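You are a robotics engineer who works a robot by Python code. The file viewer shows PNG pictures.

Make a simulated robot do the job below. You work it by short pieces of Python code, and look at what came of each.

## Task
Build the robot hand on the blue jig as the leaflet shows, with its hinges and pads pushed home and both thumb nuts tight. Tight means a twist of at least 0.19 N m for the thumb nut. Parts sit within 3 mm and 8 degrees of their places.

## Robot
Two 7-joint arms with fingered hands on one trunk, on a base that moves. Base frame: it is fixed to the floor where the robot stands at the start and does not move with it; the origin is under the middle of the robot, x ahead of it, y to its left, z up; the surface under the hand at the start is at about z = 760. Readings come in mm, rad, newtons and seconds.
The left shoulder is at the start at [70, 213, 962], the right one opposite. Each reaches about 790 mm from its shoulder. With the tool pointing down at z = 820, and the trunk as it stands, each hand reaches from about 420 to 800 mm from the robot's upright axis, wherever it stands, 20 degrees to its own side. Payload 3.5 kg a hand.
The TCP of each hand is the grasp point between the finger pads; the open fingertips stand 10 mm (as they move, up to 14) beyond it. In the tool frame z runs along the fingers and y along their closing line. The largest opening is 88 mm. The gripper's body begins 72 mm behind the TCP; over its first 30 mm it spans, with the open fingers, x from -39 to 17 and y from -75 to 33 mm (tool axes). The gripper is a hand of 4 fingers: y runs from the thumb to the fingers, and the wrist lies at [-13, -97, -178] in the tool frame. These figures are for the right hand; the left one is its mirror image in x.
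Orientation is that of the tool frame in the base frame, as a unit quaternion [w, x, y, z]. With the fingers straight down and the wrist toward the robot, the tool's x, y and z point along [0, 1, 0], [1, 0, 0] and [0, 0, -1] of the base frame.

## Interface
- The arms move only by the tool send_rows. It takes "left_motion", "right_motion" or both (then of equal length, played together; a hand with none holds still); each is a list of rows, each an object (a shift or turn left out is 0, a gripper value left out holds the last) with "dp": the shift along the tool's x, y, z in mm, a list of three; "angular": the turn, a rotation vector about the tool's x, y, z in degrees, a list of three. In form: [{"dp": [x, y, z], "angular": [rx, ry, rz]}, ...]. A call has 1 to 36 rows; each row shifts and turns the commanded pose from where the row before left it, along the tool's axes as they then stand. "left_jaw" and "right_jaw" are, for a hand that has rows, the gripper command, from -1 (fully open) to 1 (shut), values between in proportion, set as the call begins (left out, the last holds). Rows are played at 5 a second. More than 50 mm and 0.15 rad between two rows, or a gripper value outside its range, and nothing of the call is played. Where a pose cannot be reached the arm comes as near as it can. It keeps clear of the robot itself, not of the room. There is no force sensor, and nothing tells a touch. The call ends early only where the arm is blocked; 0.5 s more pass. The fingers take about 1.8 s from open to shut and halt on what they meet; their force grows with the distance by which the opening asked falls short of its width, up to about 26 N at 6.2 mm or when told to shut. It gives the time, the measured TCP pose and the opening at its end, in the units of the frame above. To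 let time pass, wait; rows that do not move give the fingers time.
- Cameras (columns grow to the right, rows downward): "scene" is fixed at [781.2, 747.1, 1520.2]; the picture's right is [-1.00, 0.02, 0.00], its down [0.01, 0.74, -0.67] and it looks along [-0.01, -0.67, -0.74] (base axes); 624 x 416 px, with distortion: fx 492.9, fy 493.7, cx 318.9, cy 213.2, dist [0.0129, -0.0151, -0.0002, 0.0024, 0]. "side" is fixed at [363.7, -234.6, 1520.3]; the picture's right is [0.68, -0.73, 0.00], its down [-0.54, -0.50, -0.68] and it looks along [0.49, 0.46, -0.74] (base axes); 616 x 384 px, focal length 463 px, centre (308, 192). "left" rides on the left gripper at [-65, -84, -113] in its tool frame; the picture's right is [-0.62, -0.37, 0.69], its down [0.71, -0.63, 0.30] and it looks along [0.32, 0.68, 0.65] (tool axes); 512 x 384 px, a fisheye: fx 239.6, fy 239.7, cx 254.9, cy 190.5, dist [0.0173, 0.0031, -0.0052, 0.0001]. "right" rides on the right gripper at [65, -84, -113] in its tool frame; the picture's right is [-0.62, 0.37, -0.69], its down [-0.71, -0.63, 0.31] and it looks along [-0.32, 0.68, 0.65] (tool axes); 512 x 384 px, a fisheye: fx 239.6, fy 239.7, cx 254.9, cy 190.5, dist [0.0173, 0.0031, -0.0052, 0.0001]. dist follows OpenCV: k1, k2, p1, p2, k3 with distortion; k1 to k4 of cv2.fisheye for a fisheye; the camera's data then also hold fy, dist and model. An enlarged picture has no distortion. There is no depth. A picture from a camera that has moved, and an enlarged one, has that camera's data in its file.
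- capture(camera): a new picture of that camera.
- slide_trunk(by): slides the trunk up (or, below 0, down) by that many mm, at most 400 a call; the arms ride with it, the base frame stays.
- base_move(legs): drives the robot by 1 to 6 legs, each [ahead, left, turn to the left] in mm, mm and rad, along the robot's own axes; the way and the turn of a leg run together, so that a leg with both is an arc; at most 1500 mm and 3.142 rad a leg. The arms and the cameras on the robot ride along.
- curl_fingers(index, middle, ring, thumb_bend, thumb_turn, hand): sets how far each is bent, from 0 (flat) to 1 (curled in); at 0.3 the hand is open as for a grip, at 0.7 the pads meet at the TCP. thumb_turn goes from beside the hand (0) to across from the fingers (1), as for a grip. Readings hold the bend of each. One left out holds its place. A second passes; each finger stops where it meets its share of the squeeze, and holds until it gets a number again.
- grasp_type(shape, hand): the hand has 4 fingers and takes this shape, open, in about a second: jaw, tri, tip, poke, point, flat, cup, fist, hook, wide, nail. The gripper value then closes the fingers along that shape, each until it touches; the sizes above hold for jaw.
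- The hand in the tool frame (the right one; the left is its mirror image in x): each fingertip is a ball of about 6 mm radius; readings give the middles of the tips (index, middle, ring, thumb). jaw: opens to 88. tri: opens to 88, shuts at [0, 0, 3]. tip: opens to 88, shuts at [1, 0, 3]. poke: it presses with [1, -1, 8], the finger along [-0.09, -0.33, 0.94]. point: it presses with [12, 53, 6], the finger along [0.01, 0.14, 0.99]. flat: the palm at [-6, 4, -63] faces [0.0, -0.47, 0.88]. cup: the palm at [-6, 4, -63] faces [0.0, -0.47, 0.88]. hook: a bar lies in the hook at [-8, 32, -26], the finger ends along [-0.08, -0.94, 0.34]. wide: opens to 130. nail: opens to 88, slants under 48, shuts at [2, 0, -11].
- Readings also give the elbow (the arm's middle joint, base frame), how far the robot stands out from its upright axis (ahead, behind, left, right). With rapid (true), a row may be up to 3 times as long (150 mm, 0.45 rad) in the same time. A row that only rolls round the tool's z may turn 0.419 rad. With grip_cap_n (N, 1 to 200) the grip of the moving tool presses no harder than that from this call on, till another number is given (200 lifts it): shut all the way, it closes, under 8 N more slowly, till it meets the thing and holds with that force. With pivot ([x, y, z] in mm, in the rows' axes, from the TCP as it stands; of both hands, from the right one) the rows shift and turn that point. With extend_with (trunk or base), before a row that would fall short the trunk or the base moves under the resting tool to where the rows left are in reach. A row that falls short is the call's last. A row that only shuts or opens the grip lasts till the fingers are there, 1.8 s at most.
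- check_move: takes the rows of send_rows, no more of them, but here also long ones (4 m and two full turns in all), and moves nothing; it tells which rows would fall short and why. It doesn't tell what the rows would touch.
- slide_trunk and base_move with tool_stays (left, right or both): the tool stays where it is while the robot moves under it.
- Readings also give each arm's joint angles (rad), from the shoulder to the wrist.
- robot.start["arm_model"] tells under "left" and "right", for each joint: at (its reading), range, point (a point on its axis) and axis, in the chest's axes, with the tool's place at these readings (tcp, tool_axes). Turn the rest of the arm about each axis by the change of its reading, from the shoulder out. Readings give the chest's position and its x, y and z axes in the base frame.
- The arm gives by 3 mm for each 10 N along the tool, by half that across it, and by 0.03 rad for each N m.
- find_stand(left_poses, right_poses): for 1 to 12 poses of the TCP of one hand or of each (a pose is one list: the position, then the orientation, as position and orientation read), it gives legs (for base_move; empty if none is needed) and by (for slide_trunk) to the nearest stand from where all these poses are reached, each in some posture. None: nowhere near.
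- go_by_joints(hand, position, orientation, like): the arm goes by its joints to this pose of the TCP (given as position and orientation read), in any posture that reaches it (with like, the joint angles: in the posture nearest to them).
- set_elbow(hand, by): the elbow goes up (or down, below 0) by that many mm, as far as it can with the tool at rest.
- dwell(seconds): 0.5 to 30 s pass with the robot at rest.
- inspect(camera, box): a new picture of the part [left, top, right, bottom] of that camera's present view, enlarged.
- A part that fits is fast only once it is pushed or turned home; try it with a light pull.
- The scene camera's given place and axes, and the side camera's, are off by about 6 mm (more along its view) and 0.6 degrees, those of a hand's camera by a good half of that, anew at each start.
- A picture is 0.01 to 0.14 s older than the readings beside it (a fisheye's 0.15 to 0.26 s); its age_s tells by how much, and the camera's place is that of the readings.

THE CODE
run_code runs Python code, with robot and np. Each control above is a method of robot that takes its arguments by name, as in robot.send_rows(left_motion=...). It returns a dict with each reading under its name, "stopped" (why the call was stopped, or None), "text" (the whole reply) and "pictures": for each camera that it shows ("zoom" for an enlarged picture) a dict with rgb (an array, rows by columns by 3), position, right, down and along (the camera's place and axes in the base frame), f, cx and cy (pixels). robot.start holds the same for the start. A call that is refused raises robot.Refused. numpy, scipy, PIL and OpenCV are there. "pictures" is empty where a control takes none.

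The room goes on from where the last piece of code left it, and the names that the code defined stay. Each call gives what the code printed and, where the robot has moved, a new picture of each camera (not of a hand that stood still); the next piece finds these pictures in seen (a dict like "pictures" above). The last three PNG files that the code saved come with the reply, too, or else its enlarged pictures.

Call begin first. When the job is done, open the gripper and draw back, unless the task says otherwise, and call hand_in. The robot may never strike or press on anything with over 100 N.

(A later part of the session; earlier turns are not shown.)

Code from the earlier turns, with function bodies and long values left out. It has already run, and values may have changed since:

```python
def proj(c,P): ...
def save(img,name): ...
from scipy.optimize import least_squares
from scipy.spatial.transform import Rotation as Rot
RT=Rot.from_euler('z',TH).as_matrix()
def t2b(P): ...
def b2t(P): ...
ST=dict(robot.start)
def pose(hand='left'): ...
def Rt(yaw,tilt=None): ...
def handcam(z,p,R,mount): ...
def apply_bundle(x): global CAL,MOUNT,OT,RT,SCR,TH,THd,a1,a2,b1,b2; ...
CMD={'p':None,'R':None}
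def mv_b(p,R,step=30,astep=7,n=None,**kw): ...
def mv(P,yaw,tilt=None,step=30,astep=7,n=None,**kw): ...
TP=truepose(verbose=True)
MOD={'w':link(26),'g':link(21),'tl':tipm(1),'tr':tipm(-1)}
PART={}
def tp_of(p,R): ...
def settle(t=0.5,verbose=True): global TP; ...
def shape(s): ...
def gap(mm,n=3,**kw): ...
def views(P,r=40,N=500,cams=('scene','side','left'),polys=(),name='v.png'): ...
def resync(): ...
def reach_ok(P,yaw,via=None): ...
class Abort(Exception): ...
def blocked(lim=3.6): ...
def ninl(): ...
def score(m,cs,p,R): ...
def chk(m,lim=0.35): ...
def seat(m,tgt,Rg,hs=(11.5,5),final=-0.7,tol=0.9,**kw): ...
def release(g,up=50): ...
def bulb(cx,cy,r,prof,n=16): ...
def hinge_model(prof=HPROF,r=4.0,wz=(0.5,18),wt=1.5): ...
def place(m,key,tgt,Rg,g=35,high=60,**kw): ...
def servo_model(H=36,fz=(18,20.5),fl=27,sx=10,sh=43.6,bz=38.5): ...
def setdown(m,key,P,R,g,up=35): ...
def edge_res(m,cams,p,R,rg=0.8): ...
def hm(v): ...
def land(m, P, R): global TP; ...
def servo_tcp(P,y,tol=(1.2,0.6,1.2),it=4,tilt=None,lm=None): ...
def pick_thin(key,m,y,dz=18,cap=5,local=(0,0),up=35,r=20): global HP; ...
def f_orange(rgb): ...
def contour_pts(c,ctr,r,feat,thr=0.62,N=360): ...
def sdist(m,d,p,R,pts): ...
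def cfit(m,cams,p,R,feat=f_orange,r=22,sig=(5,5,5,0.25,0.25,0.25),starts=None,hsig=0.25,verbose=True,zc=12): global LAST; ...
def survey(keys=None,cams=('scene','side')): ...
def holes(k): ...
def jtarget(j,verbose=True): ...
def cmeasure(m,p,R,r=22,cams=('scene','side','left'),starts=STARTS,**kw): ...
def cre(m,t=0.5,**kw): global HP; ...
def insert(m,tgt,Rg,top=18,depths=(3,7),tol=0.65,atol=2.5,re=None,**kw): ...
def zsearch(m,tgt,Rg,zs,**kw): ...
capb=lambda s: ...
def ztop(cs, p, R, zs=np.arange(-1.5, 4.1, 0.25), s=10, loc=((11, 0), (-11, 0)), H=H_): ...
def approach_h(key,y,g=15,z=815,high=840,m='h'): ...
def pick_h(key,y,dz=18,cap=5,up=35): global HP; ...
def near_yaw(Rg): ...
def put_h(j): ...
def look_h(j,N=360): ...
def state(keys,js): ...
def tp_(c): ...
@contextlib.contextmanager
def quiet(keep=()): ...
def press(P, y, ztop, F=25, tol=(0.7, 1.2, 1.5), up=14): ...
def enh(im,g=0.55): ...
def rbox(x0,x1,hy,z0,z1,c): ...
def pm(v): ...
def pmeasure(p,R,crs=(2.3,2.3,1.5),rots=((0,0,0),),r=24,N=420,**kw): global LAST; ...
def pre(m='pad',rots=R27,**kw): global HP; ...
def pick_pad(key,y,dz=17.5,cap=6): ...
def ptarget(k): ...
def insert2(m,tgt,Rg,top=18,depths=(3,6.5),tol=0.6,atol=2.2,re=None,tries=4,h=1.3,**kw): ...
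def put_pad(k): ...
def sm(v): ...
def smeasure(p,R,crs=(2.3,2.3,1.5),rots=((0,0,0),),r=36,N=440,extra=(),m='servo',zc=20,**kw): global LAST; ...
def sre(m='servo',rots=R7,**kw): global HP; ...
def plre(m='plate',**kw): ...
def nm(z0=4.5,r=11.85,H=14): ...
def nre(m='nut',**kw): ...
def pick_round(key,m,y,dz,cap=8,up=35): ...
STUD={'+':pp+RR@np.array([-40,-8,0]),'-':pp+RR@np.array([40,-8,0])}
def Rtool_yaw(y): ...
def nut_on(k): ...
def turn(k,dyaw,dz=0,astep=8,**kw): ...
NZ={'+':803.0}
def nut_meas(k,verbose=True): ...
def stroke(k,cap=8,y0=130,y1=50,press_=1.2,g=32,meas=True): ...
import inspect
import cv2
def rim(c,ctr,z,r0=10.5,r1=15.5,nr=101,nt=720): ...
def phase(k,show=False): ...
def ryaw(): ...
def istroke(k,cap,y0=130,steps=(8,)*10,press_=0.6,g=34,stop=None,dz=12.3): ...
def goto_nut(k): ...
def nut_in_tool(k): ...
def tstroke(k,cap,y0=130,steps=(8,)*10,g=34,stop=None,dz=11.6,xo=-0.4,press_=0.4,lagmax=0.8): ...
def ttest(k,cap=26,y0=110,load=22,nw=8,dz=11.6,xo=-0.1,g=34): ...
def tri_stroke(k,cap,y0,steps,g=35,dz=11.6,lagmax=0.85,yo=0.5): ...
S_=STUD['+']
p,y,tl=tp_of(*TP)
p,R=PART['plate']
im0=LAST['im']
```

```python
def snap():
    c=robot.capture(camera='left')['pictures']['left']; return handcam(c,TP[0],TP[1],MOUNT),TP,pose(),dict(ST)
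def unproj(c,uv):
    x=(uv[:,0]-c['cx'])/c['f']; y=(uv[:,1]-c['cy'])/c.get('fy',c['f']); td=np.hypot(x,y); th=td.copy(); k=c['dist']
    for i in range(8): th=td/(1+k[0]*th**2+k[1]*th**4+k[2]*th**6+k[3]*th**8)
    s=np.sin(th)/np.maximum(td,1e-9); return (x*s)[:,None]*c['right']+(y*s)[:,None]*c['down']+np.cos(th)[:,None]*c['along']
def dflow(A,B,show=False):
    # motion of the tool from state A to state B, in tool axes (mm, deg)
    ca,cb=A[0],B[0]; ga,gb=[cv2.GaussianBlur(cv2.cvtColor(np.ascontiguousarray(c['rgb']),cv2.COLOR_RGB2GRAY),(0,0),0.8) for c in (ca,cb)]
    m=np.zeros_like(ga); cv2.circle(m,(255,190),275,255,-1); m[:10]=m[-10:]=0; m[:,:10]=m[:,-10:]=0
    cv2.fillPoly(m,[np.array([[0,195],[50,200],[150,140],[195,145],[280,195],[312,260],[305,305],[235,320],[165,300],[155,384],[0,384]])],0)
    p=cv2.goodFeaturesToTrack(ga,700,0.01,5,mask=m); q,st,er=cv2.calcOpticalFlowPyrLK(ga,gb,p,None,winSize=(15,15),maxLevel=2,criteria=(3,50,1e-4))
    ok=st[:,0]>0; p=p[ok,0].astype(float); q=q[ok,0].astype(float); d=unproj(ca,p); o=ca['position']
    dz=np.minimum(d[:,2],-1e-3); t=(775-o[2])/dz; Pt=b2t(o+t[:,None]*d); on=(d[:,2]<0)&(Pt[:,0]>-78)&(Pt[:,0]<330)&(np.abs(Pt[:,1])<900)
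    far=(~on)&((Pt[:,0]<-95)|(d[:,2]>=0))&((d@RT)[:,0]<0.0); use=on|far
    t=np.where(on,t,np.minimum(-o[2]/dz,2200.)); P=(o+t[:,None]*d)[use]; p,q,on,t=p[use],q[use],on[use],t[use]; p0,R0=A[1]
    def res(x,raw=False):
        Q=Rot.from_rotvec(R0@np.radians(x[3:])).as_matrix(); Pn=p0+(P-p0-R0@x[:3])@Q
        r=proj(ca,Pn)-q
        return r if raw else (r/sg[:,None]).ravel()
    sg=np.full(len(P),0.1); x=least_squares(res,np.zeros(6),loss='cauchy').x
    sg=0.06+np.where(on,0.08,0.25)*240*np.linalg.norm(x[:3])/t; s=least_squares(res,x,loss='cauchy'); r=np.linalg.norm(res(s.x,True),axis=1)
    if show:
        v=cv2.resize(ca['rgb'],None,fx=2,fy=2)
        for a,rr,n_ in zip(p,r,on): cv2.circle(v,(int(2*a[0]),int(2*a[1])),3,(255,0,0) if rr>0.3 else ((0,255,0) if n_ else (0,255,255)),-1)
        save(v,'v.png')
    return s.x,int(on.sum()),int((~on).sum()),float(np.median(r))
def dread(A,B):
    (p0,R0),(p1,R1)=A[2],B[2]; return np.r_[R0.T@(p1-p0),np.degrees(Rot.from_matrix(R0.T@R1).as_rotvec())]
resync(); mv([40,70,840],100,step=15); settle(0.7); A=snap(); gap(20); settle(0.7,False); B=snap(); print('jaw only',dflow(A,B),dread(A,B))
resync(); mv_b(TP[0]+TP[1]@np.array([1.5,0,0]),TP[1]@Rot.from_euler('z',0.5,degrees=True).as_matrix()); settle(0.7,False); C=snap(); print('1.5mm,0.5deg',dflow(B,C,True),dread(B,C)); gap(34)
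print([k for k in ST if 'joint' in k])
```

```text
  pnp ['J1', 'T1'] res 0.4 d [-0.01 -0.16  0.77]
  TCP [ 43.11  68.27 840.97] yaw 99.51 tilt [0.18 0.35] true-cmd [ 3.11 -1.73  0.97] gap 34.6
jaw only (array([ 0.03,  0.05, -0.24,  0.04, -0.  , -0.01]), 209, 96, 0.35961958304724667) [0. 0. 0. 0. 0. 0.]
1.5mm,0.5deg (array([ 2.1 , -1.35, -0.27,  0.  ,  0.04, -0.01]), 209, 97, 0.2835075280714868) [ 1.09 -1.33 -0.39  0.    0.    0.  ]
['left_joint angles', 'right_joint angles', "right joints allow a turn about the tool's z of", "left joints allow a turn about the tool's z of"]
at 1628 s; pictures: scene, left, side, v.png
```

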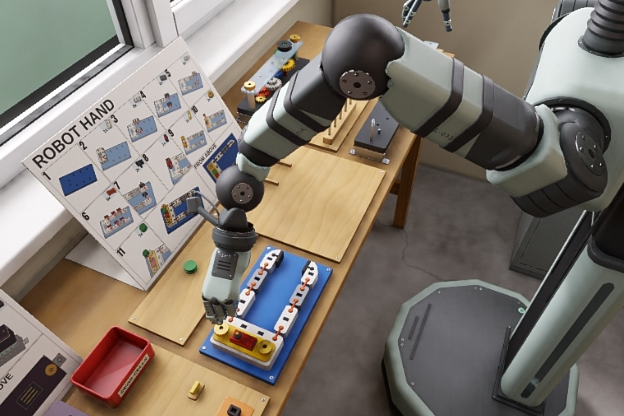

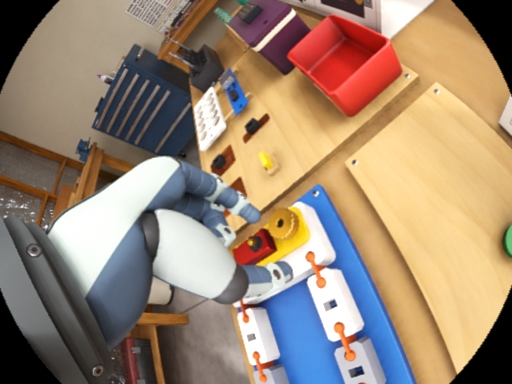

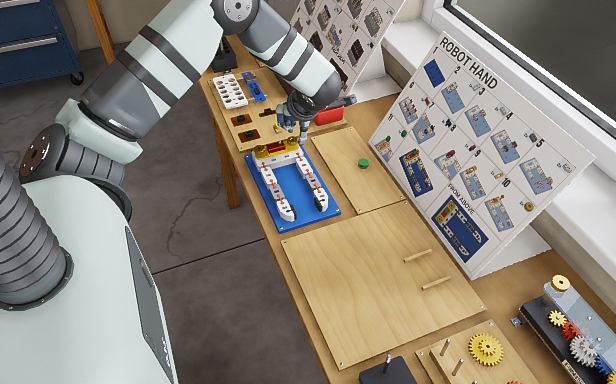

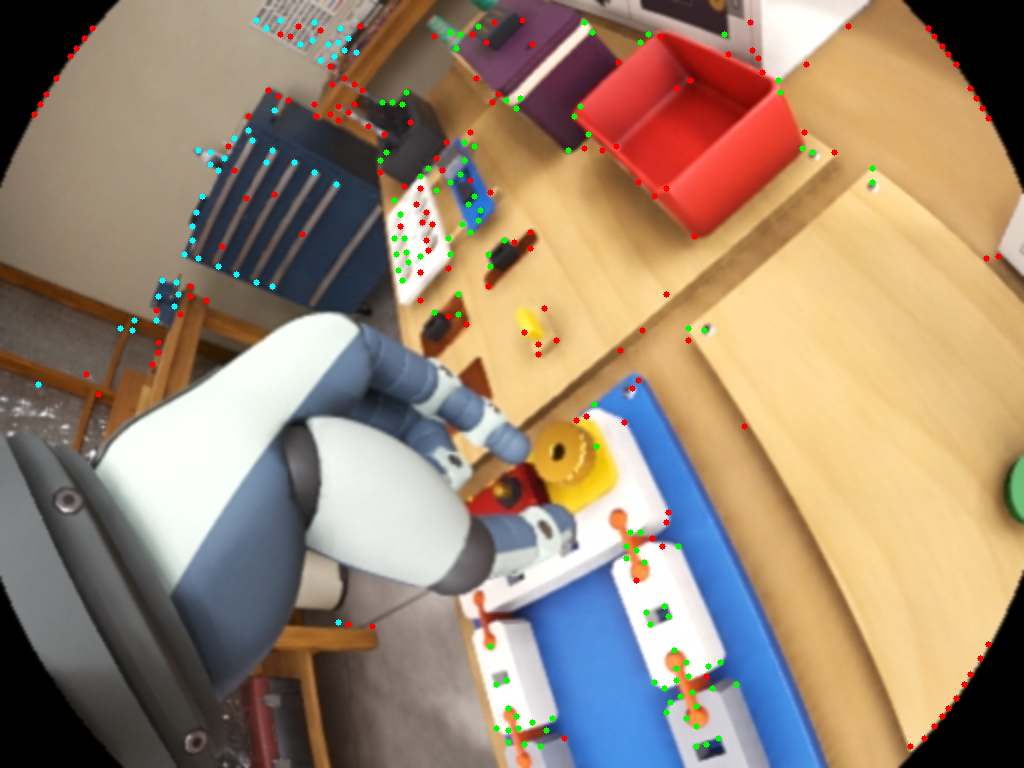

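```python
src=inspect.getsource(dflow).replace("(255,190),275","(255,190),258").replace("r=proj(ca,Pn)-q","r=proj(ca,Pn)-proj(ca,P)-(q-p)"); exec(src)
print('jaw only',dflow(A,B),dread(A,B)); print('move',dflow(B,C,True),dread(B,C))
print(np.array(B[3]['left_joint angles']).round(4).tolist()); print(np.array(C[3]['left_joint angles']).round(4).tolist())
am=robot.start['arm_model']['left']; print(am)
```

```text
jaw only (array([ 0.01,  0.06, -0.27,  0.05, -0.01, -0.01]), 189, 88, 0.36743632472357785) [0. 0. 0. 0. 0. 0.]
move (array([ 2.19, -1.37, -0.21, -0.01,  0.01, -0.01]), 190, 89, 0.25838077706188445) [ 1.09 -1.33 -0.39  0.    0.    0.  ]
[2.22, 0.293, 0.005, 1.646, 0.885, -0.335, 1.103]
[2.225, 0.293, 0.007, 1.658, 0.887, -0.332, 1.108]
{'at': [2.94891, 0.34104, 0.72012, 1.65789, 0.95574, -0.63198, -0.35325], 'range': [[-1.15192, 2.96706], [-0.40143, 2.56563], [-2.56563, 2.56563], [0.03491, 2.51327], [-1.46608, 1.46608], [-2.00713, 2.00713], [-3.00197, 3.00197]], 'point': [[67.7, 145.5, 0.3], [67.7, 213.0, 0.3], [83.5, 242.6, 82.2], [142.9, 293.8, 275.5], [318.7, 158.2, 301.0], [385.9, 173.0, 278.7], [419.1, 173.0, 234.9]], 'axis': [[0.0, -1.0, 0.0001], [-0.9819, 0.0, 0.1892], [-0.1783, -0.3346, -0.9253], [0.6001, 0.7083, -0.3717], [0.2455, 0.2792, 0.9283], [0.2757, -0.9382, 0.2093], [-0.6048, 0.0, 0.7964]], 'slides': [False, False, False, False, False, False, False], 'tcp': [483.4, 160.4, 101.3], 'tool_axes': [[-0.0001, 1.0, -0.0001], [1.0, 0.0001, 0.0037], [0.0037, -0.0001, -1.0]]}
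at 1628 s; pictures: v.png
```

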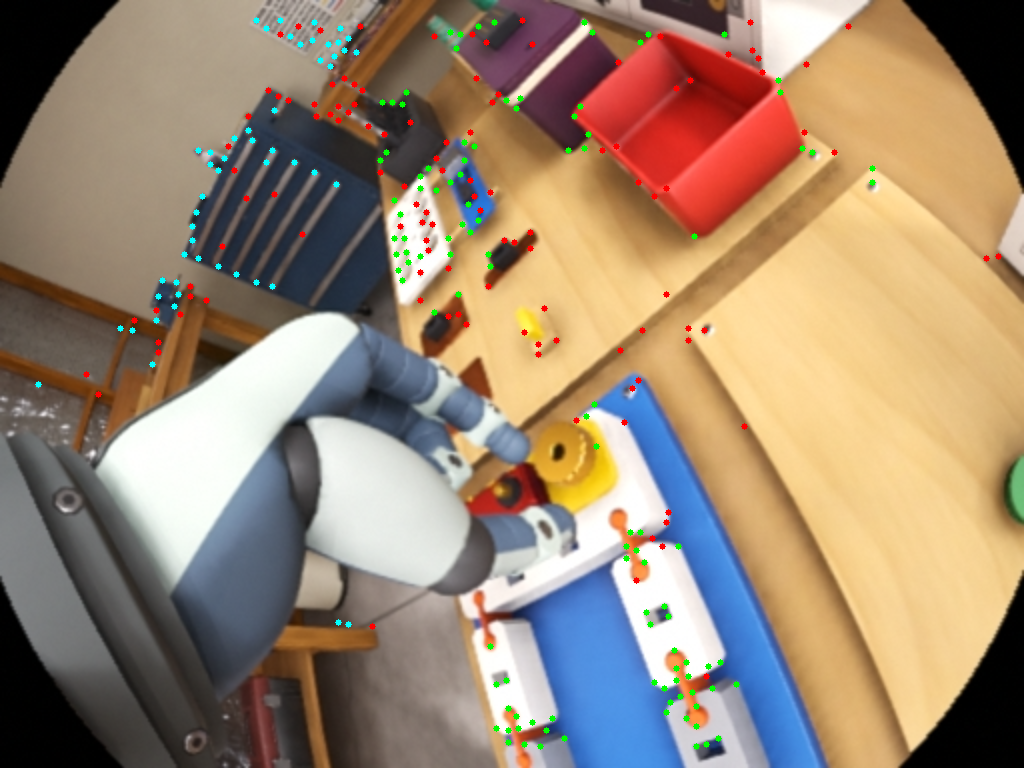

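```python
def norm_(c):
    g=np.log(cv2.cvtColor(np.ascontiguousarray(c['rgb']),cv2.COLOR_RGB2GRAY).astype('f4')+20); g=cv2.GaussianBlur(g,(0,0),0.8)-cv2.GaussianBlur(g,(0,0),3.0); return np.clip(128+g*330,0,255).astype('u1')
src=src.replace("[cv2.GaussianBlur(cv2.cvtColor(np.ascontiguousarray(c['rgb']),cv2.COLOR_RGB2GRAY),(0,0),0.8) for c in (ca,cb)]","[norm_(c) for c in (ca,cb)]"); exec(src)
print('jaw only',dflow(A,B)); print('move',dflow(B,C))
def centre(k,y0,xo=-0.5,yo=-0.6,dz=11.6):
    S_=STUD[k]; resync(); mv(np.array([S_[0],S_[1],NZ[k]+dz]),y0,step=3,astep=7)
    for it in range(14):
        settle(0.5,False); blocked(); e,c=nut_in_tool(k); e=e-[xo,yo,dz]
        if abs(e[0])<0.4 and abs(e[1])<0.8 and abs(e[2])<0.7: return t2b(np.array([c[0],c[1],800.]))
        resync(); mv_b(TP[0]+TP[1]@e,Rt(y0),step=3)
    raise Abort('not centred')
SPR=[]
def release(tag,g=34):
    A=snap(); gap(g); settle(0.8,False); B=snap(); x=dflow(A,B); dj=(np.array(B[3]['left_joint angles'])-A[3]['left_joint angles'])*1000
    SPR.append((tag,x[0],dread(A,B),dj)); print('   release',tag,'flow',x[0],'res %.2f'%x[3],'read',dread(A,B),'joints mrad',dj.round(0))
NZ['+']=799.35; S_=STUD['+']; settle(0.5,False); resync(); mv([S_[0],S_[1],826],95,step=6); servo_tcp(np.array([S_[0],S_[1],826.]),95,tol=(1,1,1.5))
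C_=centre('+',95); ph0=phase('+')[0]; print('phase',ph0)
gap(17,grip_cap_n=26); settle(0.8,False); print(ST['left_finger_gap'],ST['left_fingertips'],nut_in_tool('+')[0]); release('grip only'); print(phase('+')[0])
```

```text
jaw only (array([ 0.13, -0.01, -0.17,  0.  , -0.01, -0.  ]), 224, 135, 0.06739683797510143)
move (array([ 2.12, -1.33, -0.28,  0.  ,  0.02, -0.01]), 232, 131, 0.14097357391229676)
  tcp err (tool axes) [-0.95 -0.46 -0.59]
phase 0.9684263137643668
18.8 [[0.8, 14.4, 3.4], [7.3, -2.5, -48.8], [20.9, -4.4, -54.8], [-1.0, -15.1, 2.6]] [-0.7   0.88 11.54]
   release grip only flow [ 0.22  0.46  0.02 -0.    0.    0.03] res 0.11 read [ 0.    0.32 -0.    0.    0.    0.  ] joints mrad [ 0.  0.  0.  0.  0.  0. -2.]
0.9250656002362495
at 1643 s; pictures: scene, left, side, 5499_zoom.png, 5500_zoom.png, 5502_zoom.png
```

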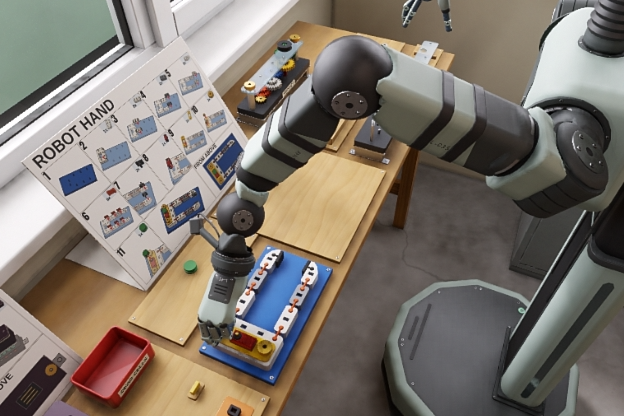

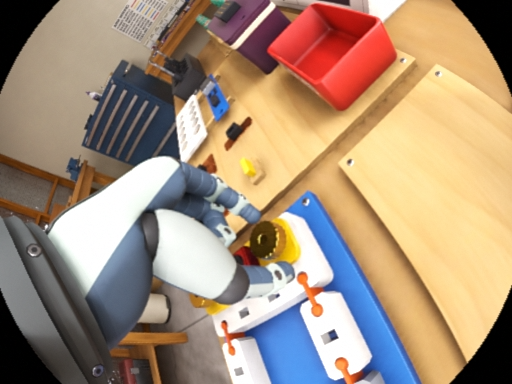

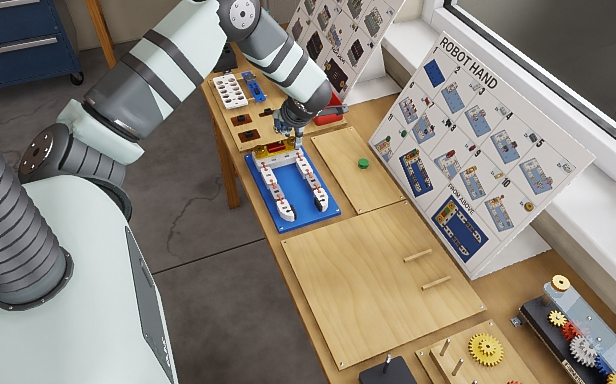

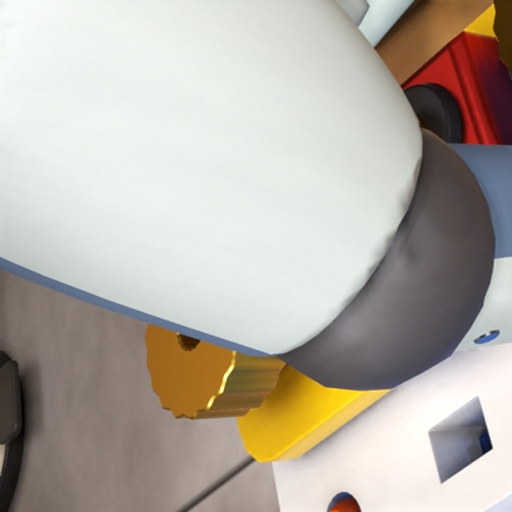

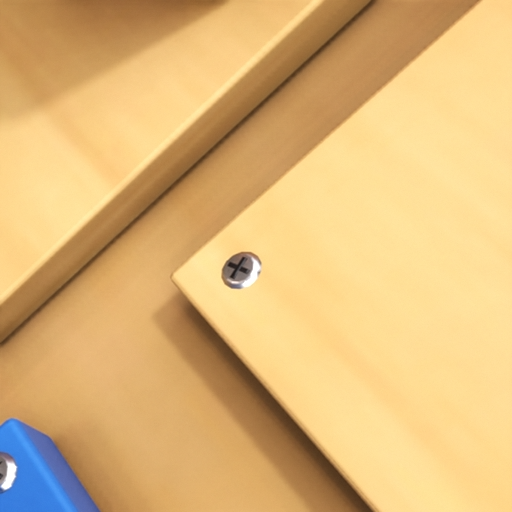

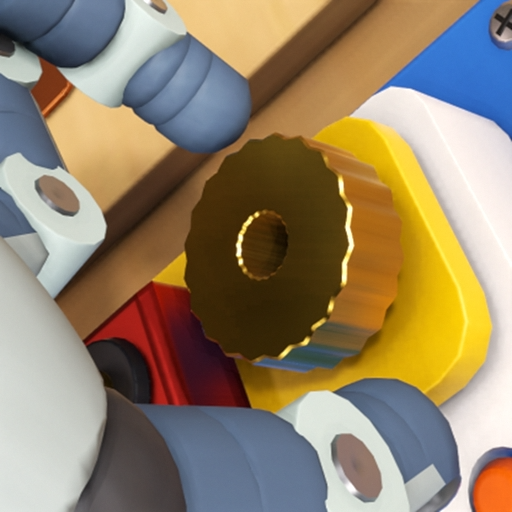

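```python
for dx in (2.0,-2.0):
    C_=centre('+',95); gap(13,grip_cap_n=26); settle(0.8,False); resync(); mv_b(TP[0]+TP[1]@np.array([dx,0,0]),TP[1],step=1); settle(0.6,False)
    print(dx,ST['left_finger_gap'],ST['left_fingertips'][0],ST['left_fingertips'][3],nut_in_tool('+')[0]); release('x%+.0f'%dx); print('   phase',phase('+')[0])
quiet()
```

```text
2.0 18.0 [0.1, 14.9, 2.8] [-0.8, -15.1, 2.2] [-1.22  0.75 11.1 ]
   release x+2 flow [ 1.07  1.07 -0.32 -0.04  0.    0.04] res 0.14 read [ 1.47  1.18  0.41 -0.02 -0.11 -0.  ] joints mrad [ 1.  2. -2.  4.  0.  4. -2.]
   phase 1.3159792245024042
-2.0 19.6 [0.5, 13.0, 2.7] [-0.4, -14.9, 2.3] [-0.5  -0.   11.93]
   release x-2 flow [-0.56  0.37 -0.35 -0.02 -0.06  0.06] res 0.11 read [ 0.13  0.06 -0.4  -0.13 -0.09  0.11] joints mrad [ 2.  0.  0.  0.  0.  1. -1.]
   phase 0.7242517465351805
at 1668 s; pictures: scene, side, 5616_zoom.png, 5617_zoom.png, 5619_zoom.png
```

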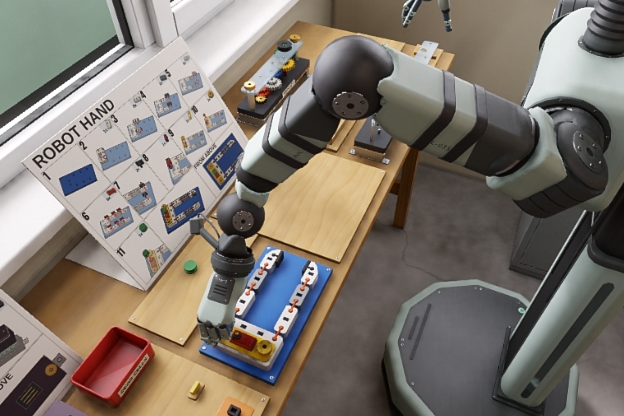

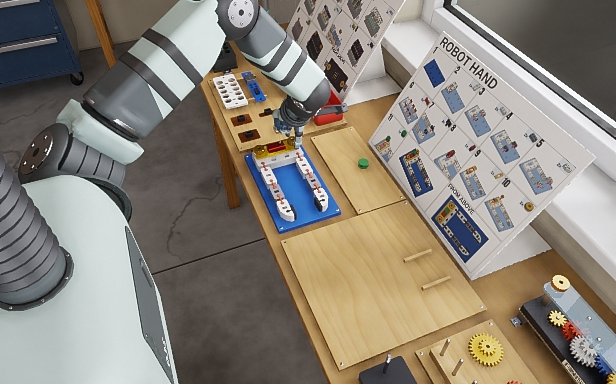

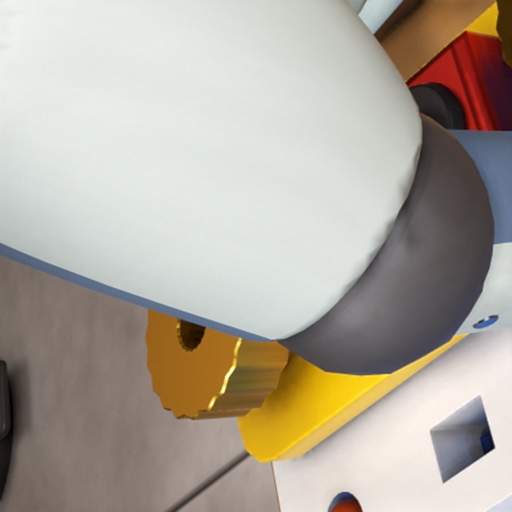

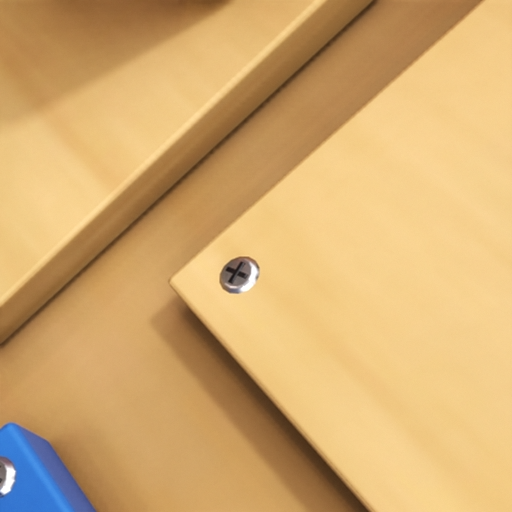

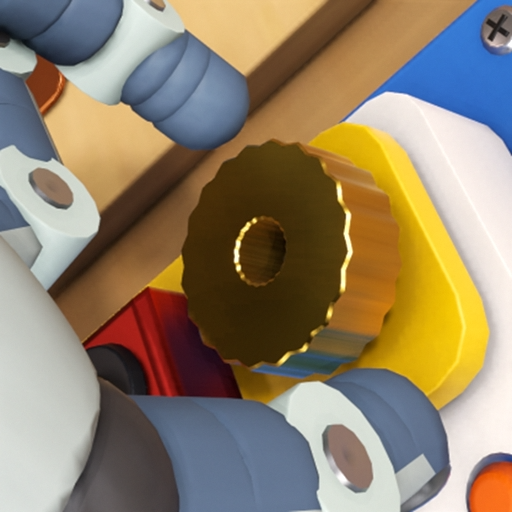

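```python
def ltwist(k,y0,steps,g=13,xo=-0.5):
    C_=centre(k,y0,xo=xo); ph=ph0=phase(k)[0]; gap(g,grip_cap_n=26); settle(0.8,False); y00=tp_of(*TP)[1]; resync(); cm=0; tot=0
    print('   closed',ST['left_finger_gap'],nut_in_tool(k)[0])
    for j,s in enumerate(steps):
        Q=Rot.from_euler('z',-s,degrees=True).as_matrix(); mv_b(C_+Q@(CMD['p']-C_),Q@CMD['R'],astep=4)
        cm+=s; settle(0.5,False); f=phase(k); d=(f[0]-ph+s/2+1+9)%18-9-s/2-1; ph=f[0]; tot+=d
        y=tp_of(*TP)[1]; ft=ST['left_fingertips']; e=TP[1].T@(t2b(np.array([f[3][0],f[3][1],NZ[k]]))-TP[0])
        print('   cmd %3d lag %.2f nut %.1f (step %.1f; n %d)'%(cm,cm-(y00-y),-tot,-d,f[2]),'gap',ST['left_finger_gap'],ft[0],ft[3],e)
        if abs(e[0]+0.7)>2.6 or abs(e[1])>2.8: break
    release(k+' twist'); print('   => %.2f Nm; net turn mod 18: %.1f'%(np.radians(SPR[-1][1][5])/0.03,(ph0-phase(k)[0]+3)%18-3)); quiet()
ltwist('+',112,(8,8,6,4,4))
```

```text
closed 18.0 [-0.84  0.22 11.3 ]
   cmd   8 lag 0.30 nut 0.1 (step 0.1; n 288) gap 17.6 [-0.2, 13.9, 4.1] [-1.7, -14.9, 3.1] [-2.14  0.37 11.05]
   cmd  16 lag 0.07 nut -0.1 (step -0.2; n 329) gap 17.6 [-0.2, 13.9, 4.1] [-4.2, -15.0, 3.1] [-2.07  0.2  11.2 ]
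   cmd  22 lag 0.29 nut 1.3 (step 1.4; n 340) gap 17.4 [-0.1, 13.9, 3.2] [-3.1, -15.2, 1.9] [-1.83  0.03 11.46]
   cmd  26 lag 0.31 nut 1.9 (step 0.5; n 336) gap 17.4 [-0.1, 13.9, 3.2] [-3.1, -15.2, 1.9] [-1.58  0.24 11.52]
   cmd  30 lag 0.32 nut 1.0 (step -0.9; n 443) gap 13.7 [-1.8, 8.8, 2.3] [5.2, -7.3, -0.7] [-6.88 -3.78 11.01]
   release + twist flow [-5.24 -2.64 -0.81  0.17 -0.42  0.41] res 0.28 read [-5.68 -1.82 -0.16  0.23 -0.43  0.36] joints mrad [ 2. -2.  3. -4. -4.  0.  0.]
   => 0.24 Nm; net turn mod 18: 0.5
at 1682 s; pictures: scene, left, side, 5674_zoom.png, 5675_zoom.png, 5677_zoom.png
```

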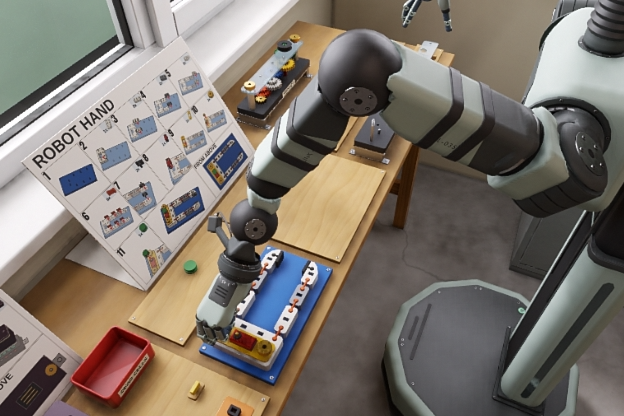

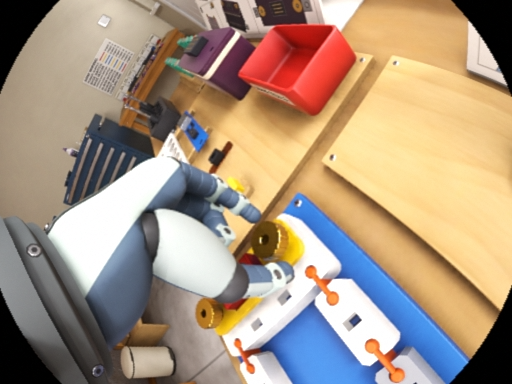

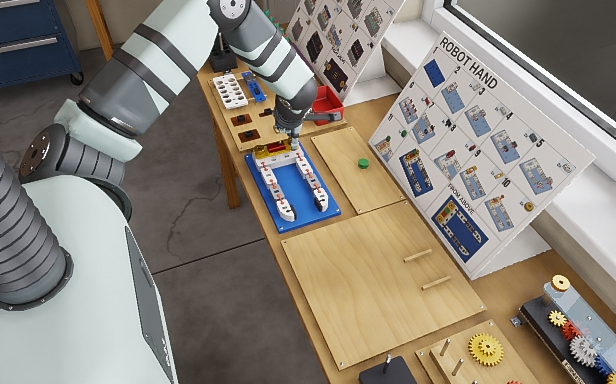

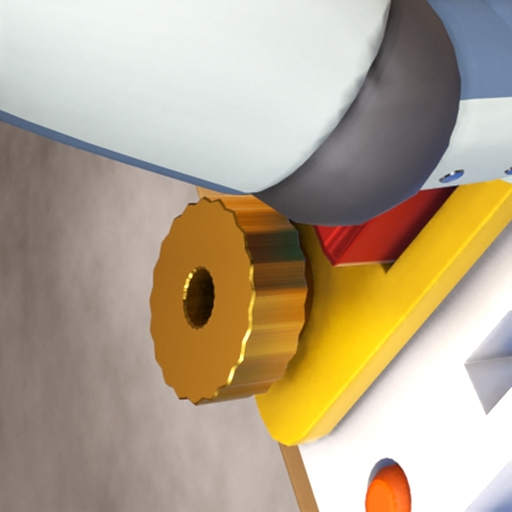

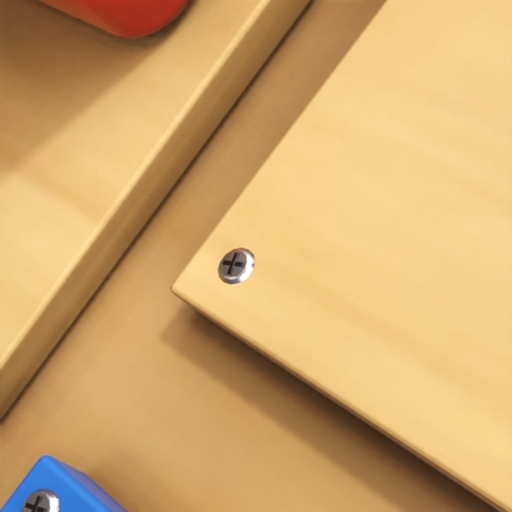

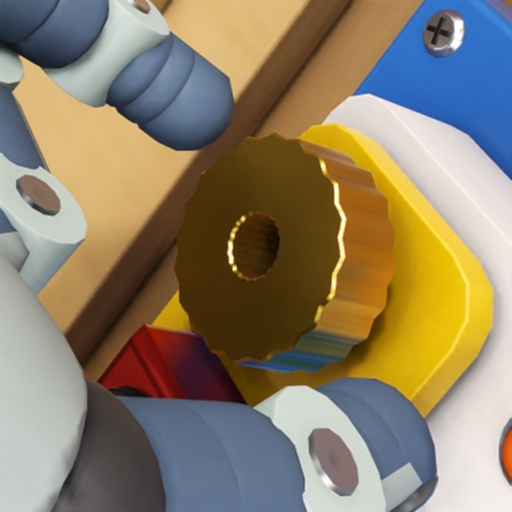

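```python
ltwist('+',112,(8,8,6,3))
```

```text
closed 15.4 [-0.41 -0.62 11.7 ]
   cmd   8 lag 0.31 nut 0.6 (step 0.6; n 314) gap 14.4 [-0.2, 13.1, 4.1] [-1.3, -16.0, 2.6] [-2.02 -1.24 10.19]
   cmd  16 lag 0.58 nut 0.2 (step -0.5; n 355) gap 14.6 [-0.2, 13.1, 4.1] [-2.7, -15.9, 3.4] [-1.52 -0.6  11.2 ]
   cmd  22 lag 0.41 nut 0.4 (step 0.3; n 378) gap 14.5 [-0.2, 13.1, 4.1] [-2.2, -16.9, 3.5] [-0.79 -0.89 11.3 ]
   cmd  25 lag 0.60 nut 0.8 (step 0.4; n 417) gap 14.6 [-0.2, 13.1, 4.1] [-2.2, -16.9, 3.5] [-0.97 -0.61 11.47]
   release + twist flow [-0.05 -0.65 -0.37  0.02 -0.01  0.27] res 0.11 read [-1.57 -0.66  0.29  0.11 -0.03  0.25] joints mrad [ 2.  0.  0.  3. -2.  3. -4.]
   => 0.16 Nm; net turn mod 18: 0.3
at 1699 s; pictures: scene, left, side, 5744_zoom.png, 5745_zoom.png, 5747_zoom.png
```

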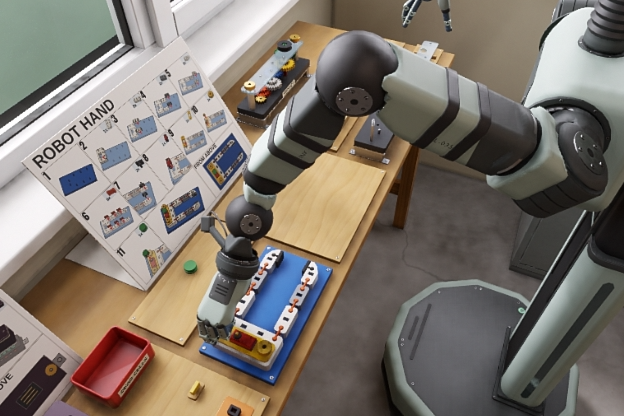

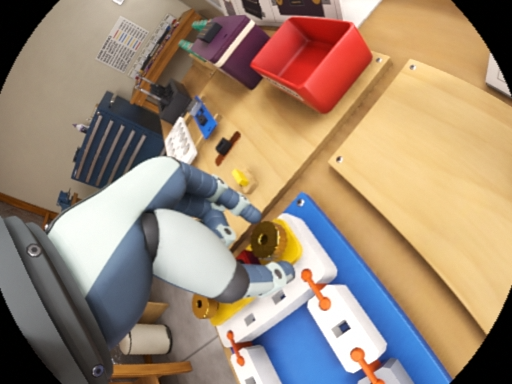

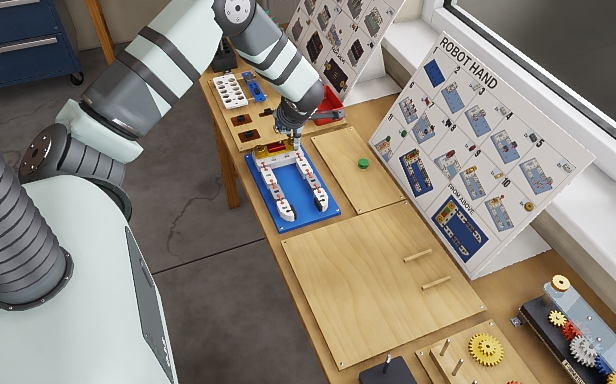

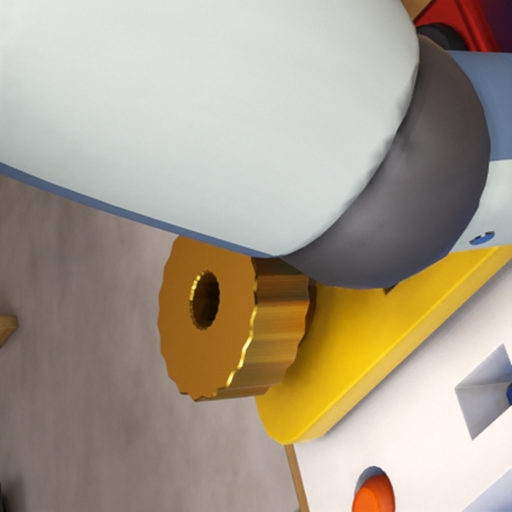

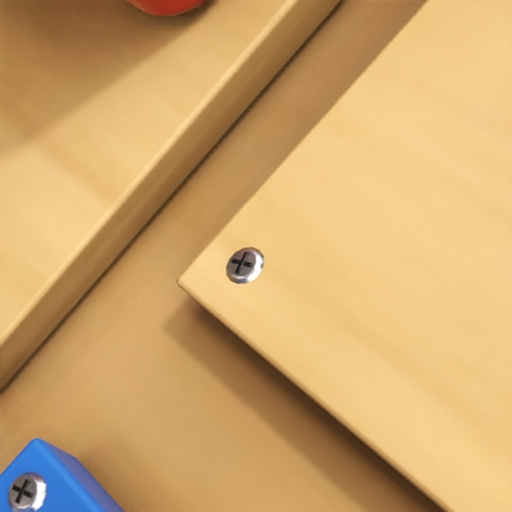

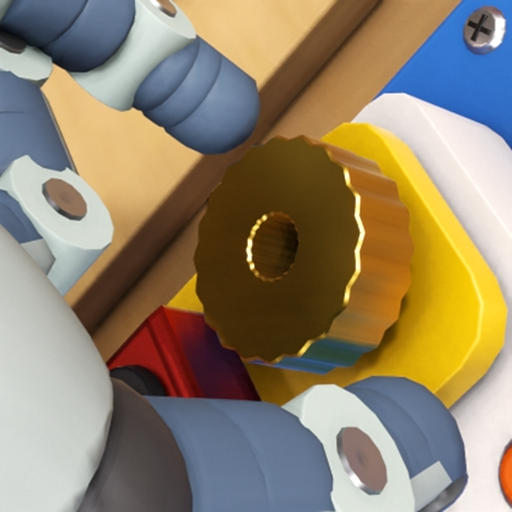

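```python
goto_nut('-'); NZ['-']=799.25; ltwist('-',112,(8,8,6,4),g=8)
```

```text
tcp err (tool axes) [0.05 0.09 0.38]
   closed 14.6 [-0.1  -0.92 11.75]
   cmd   8 lag -0.19 nut 0.4 (step 0.4; n 313) gap 14.1 [-0.2, 13.9, 3.1] [-1.5, -15.0, 1.9] [-0.56 -0.29 12.33]
   cmd  16 lag 0.09 nut 0.1 (step -0.3; n 353) gap 14.2 [-0.2, 13.9, 3.1] [-2.5, -15.4, 2.4] [-1.26 -0.11 12.31]
   cmd  22 lag 0.34 nut 0.9 (step 0.8; n 337) gap 13.9 [-0.2, 13.9, 3.1] [-2.0, -13.5, 1.7] [-0.42  0.13 13.24]
   cmd  26 lag 0.35 nut 1.0 (step 0.1; n 353) gap 14.0 [-0.2, 13.9, 3.1] [-3.1, -14.6, 1.9] [-0.71 -0.02 12.48]
   release - twist flow [-0.56  0.02  0.6   0.06 -0.    0.52] res 0.15 read [-0.69  0.59  2.5   0.   -0.    0.61] joints mrad [  2.   1.  -2.   1.  -6.   7. -10.]
   => 0.30 Nm; net turn mod 18: 0.1
at 1726 s; pictures: scene, left, side, 5851_zoom.png, 5852_zoom.png, 5854_zoom.png
```

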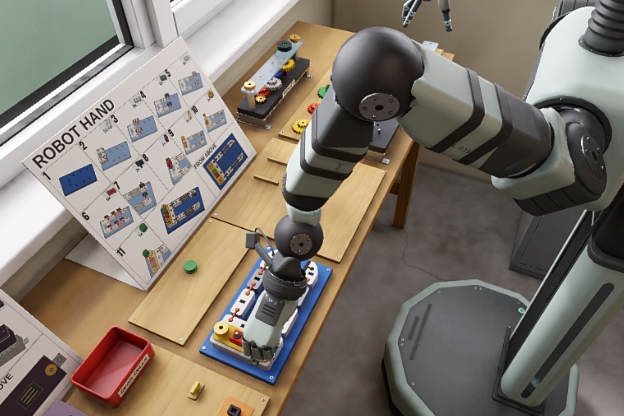

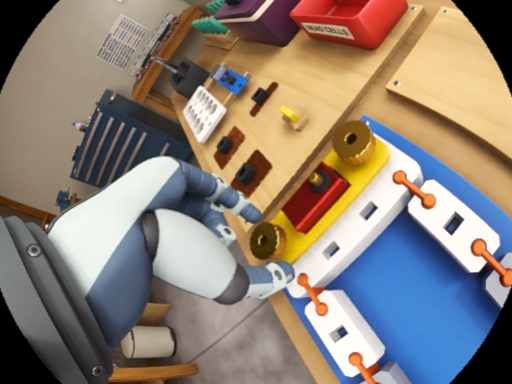

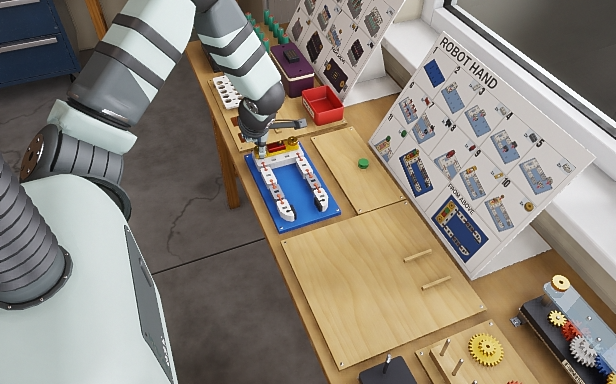

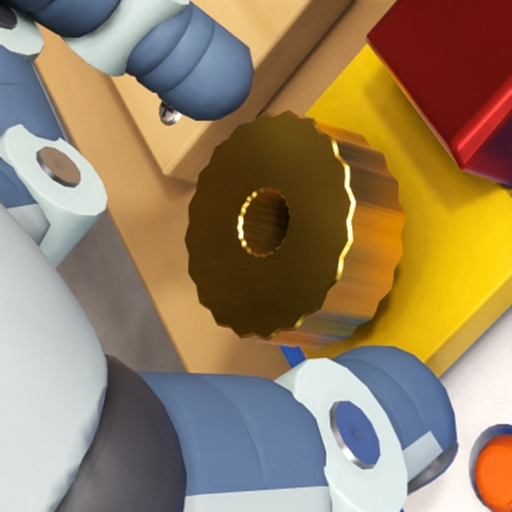

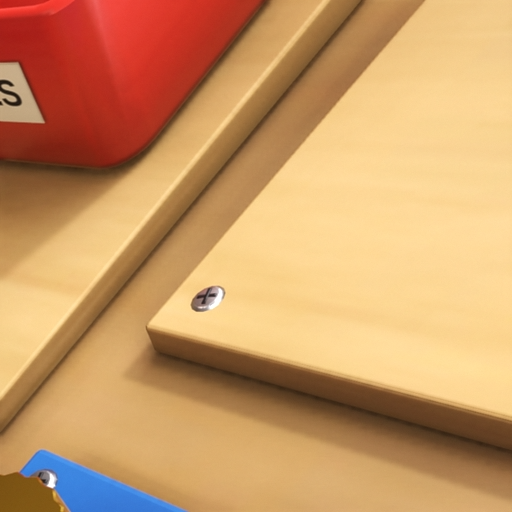

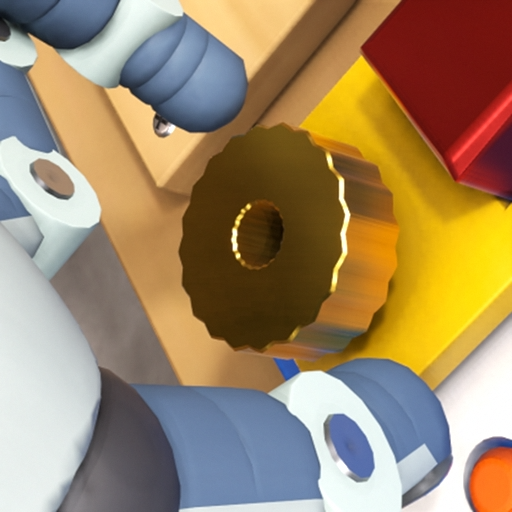

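```python
goto_nut('+'); ltwist('+',112,(8,8,6,4),g=8,xo=-0.3)
```

```text
tcp err (tool axes) [ 0.34  0.14 -0.47]
   closed 16.6 [-0.31  0.46 11.  ]
   cmd   8 lag 0.57 nut 0.3 (step 0.3; n 287) gap 16.6 [-1.3, 14.5, 2.2] [-1.9, -13.9, 1.6] [-0.65  1.2  12.08]
   cmd  16 lag 0.66 nut 0.2 (step -0.1; n 250) gap 16.6 [-0.2, 13.9, 2.9] [-3.8, -14.1, 2.9] [-1.69  0.48 11.03]
   cmd  22 lag 0.68 nut 0.8 (step 0.6; n 351) gap 17.0 [-0.2, 13.9, 2.9] [-3.8, -14.1, 2.9] [-1.39  0.26 10.69]
   cmd  26 lag 0.90 nut 0.7 (step -0.1; n 320) gap 16.2 [-0.2, 13.9, 2.9] [-3.8, -14.1, 2.9] [-1.45 -0.19 10.75]
   release + twist flow [-0.28  0.13 -0.46  0.02 -0.04  0.39] res 0.11 read [-0.2  -1.25 -1.3   0.08 -0.14  0.25] joints mrad [ 4.  2. -1.  1. -3.  5. -5.]
   => 0.22 Nm; net turn mod 18: -0.0
at 1750 s; pictures: scene, left, side, 5946_zoom.png, 5947_zoom.png, 5949_zoom.png
```

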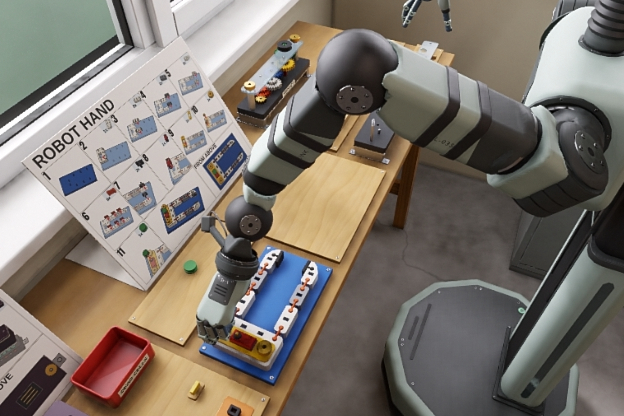

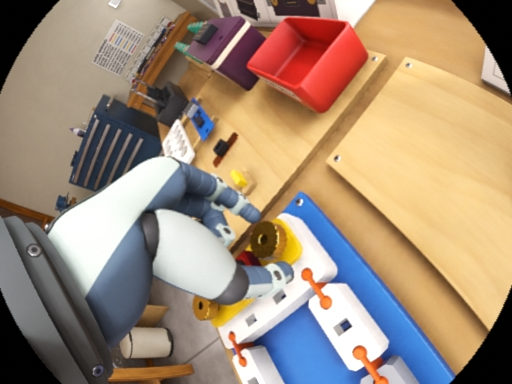

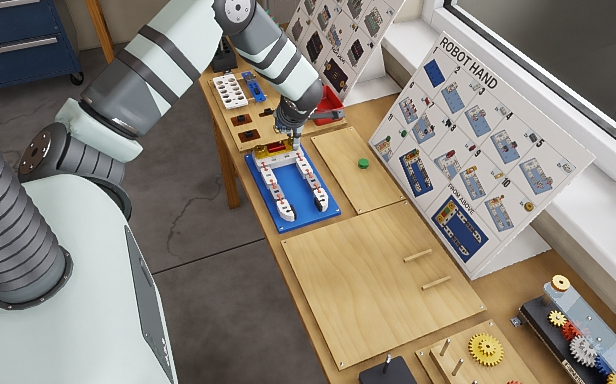

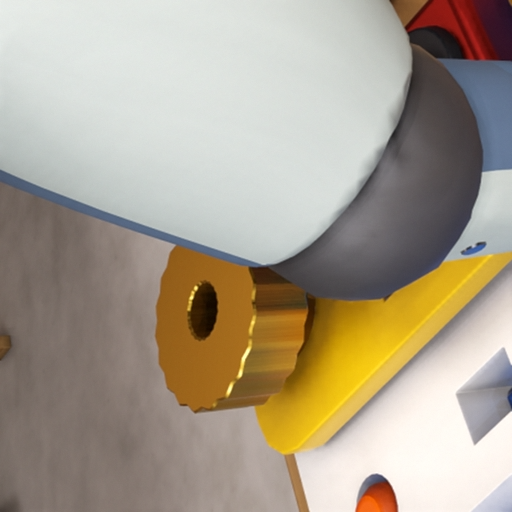

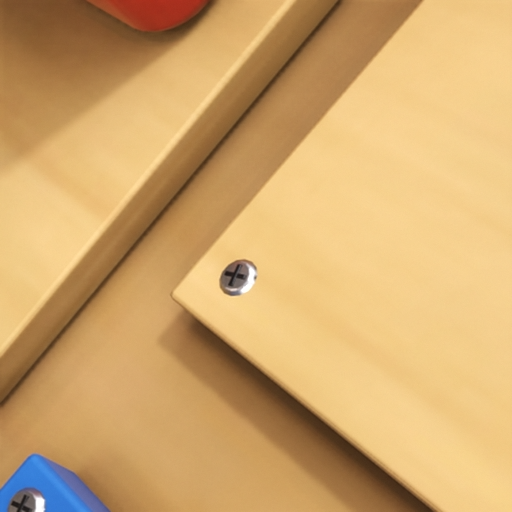

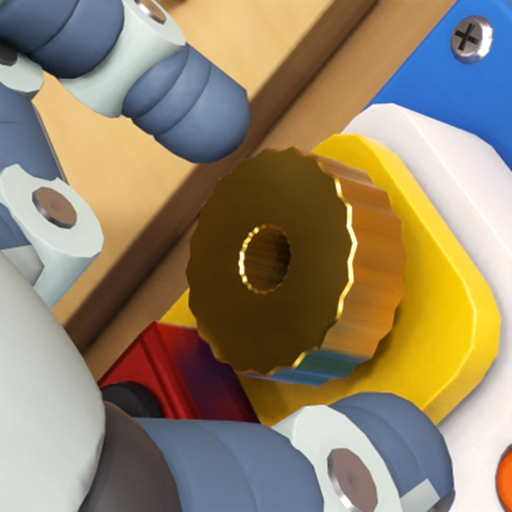

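```python
resync(); p=b2t(TP[0]); mv([p[0],p[1],855],tp_of(*TP)[1],step=7)
PU=np.array([175.9,-13.2,771.])
for y in (0,30,60,90): print(y,reach_ok(PU+[0,0,12],y,via=[(PU+[0,0,84],y)]))
print({k:(type(v),len(v) if hasattr(v,'__len__') else v) for k,v in MOD['nut'].items()}); print(MOD['nut']['edges'][:2] if isinstance(MOD['nut']['edges'],list) else MOD['nut']['edges'])
views(PU+[0,0,6],20,480)
```

```text
0 True
30 True
60 True
90 True
{'edges': (<class 'list'>, 2), 'hulls': (<class 'list'>, 1), 'zs': (<class 'float'>, 13.9)}
[array([[ 11.85,   0.  ,  14.  ],
       [ 11.67,   2.06,  14.  ],
       [ 11.14,   4.05,  14.  ],
       [ 10.26,   5.92,  14.  ],
       [  9.08,   7.62,  14.  ],
       [  7.62,   9.08,  14.  ],
       [  5.93,  10.26,  14.  ],
       [  4.05,  11.14,  14.  ],
       [  2.06,  11.67,  14.  ],
       [  0.  ,  11.85,  14.  ],
       [ -2.06,  11.67,  14.  ],
       [ -4.05,  11.14,  14.  ],
       [ -5.92,  10.26,  14.  ],
       [ -7.62,   9.08,  14.  ],
       [ -9.08,   7.62,  14.  ],
       [-10.26,   5.92,  14.  ],
       [-11.14,   4.05,  14.  ],
       [-11.67,   2.06,  14.  ],
       [-11.85,   0.  ,  14.  ],
       [-11.67,  -2.06,  14.  ],
       [-11.14,  -4.05,  14.  ],
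       [-10.26,  -5.93,  14.  ],
       [ -9.08,  -7.62,  14.  ],
       [ -7.62,  -9.08,  14.  ],
       [ -5.93, -10.26,  14.  ],
       [ -4.05, -11.14,  14.  ],
       [ -2.06, -11.67,  14.  ],
       [ -0.  , -11.85,  14.  ],
       [  2.06, -11.67,  14.  ],
       [  4.05, -11.14,  14.  ],
       [  5.93, -10.26,  14.  ],
       [  7.62,  -9.08,  14.  ],
       [  9.08,  -7.62,  14.  ],
       [ 10.26,  -5.93,  14.  ],
       [ 11.14,  -4.05,  14.  ],
       [ 11.67,  -2.06,  14.  ],
       [ 11.85,  -0.  ,  14.  ]]), array([[ 3.6 ,  0.  , 14.  ],
       [ 3.48,  0.93, 14.  ],
       [ 3.12,  1.8 , 14.  ],
       [ 2.55,  2.55, 14.  ],
       [ 1.8 ,  3.12, 14.  ],
       [ 0.93,  3.48, 14.  ],
       [ 0.  ,  3.6 , 14.  ],
       [-0.93,  3.48, 14.  ],
       [-1.8 ,  3.12, 14.  ],
       [-2.55,  2.55, 14.  ],
       [-3.12,  1.8 , 14.  ],
       [-3.48,  0.93, 14.  ],
       [-3.6 ,  0.  , 14.  ],
       [-3.48, -0.93, 14.  ],
       [-3.12, -1.8 , 14.  ],
       [-2.55, -2.55, 14.  ],
       [-1.8 , -3.12, 14.  ],
       [-0.93, -3.48, 14.  ],
       [-0.  , -3.6 , 14.  ],
       [ 0.93, -3.48, 14.  ],
       [ 1.8 , -3.12, 14.  ],
       [ 2.55, -2.55, 14.  ],
       [ 3.12, -1.8 , 14.  ],
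       [ 3.48, -0.93, 14.  ],
       [ 3.6 , -0.  , 14.  ]])]
at 1751 s; pictures: scene, left, side, v.png
```

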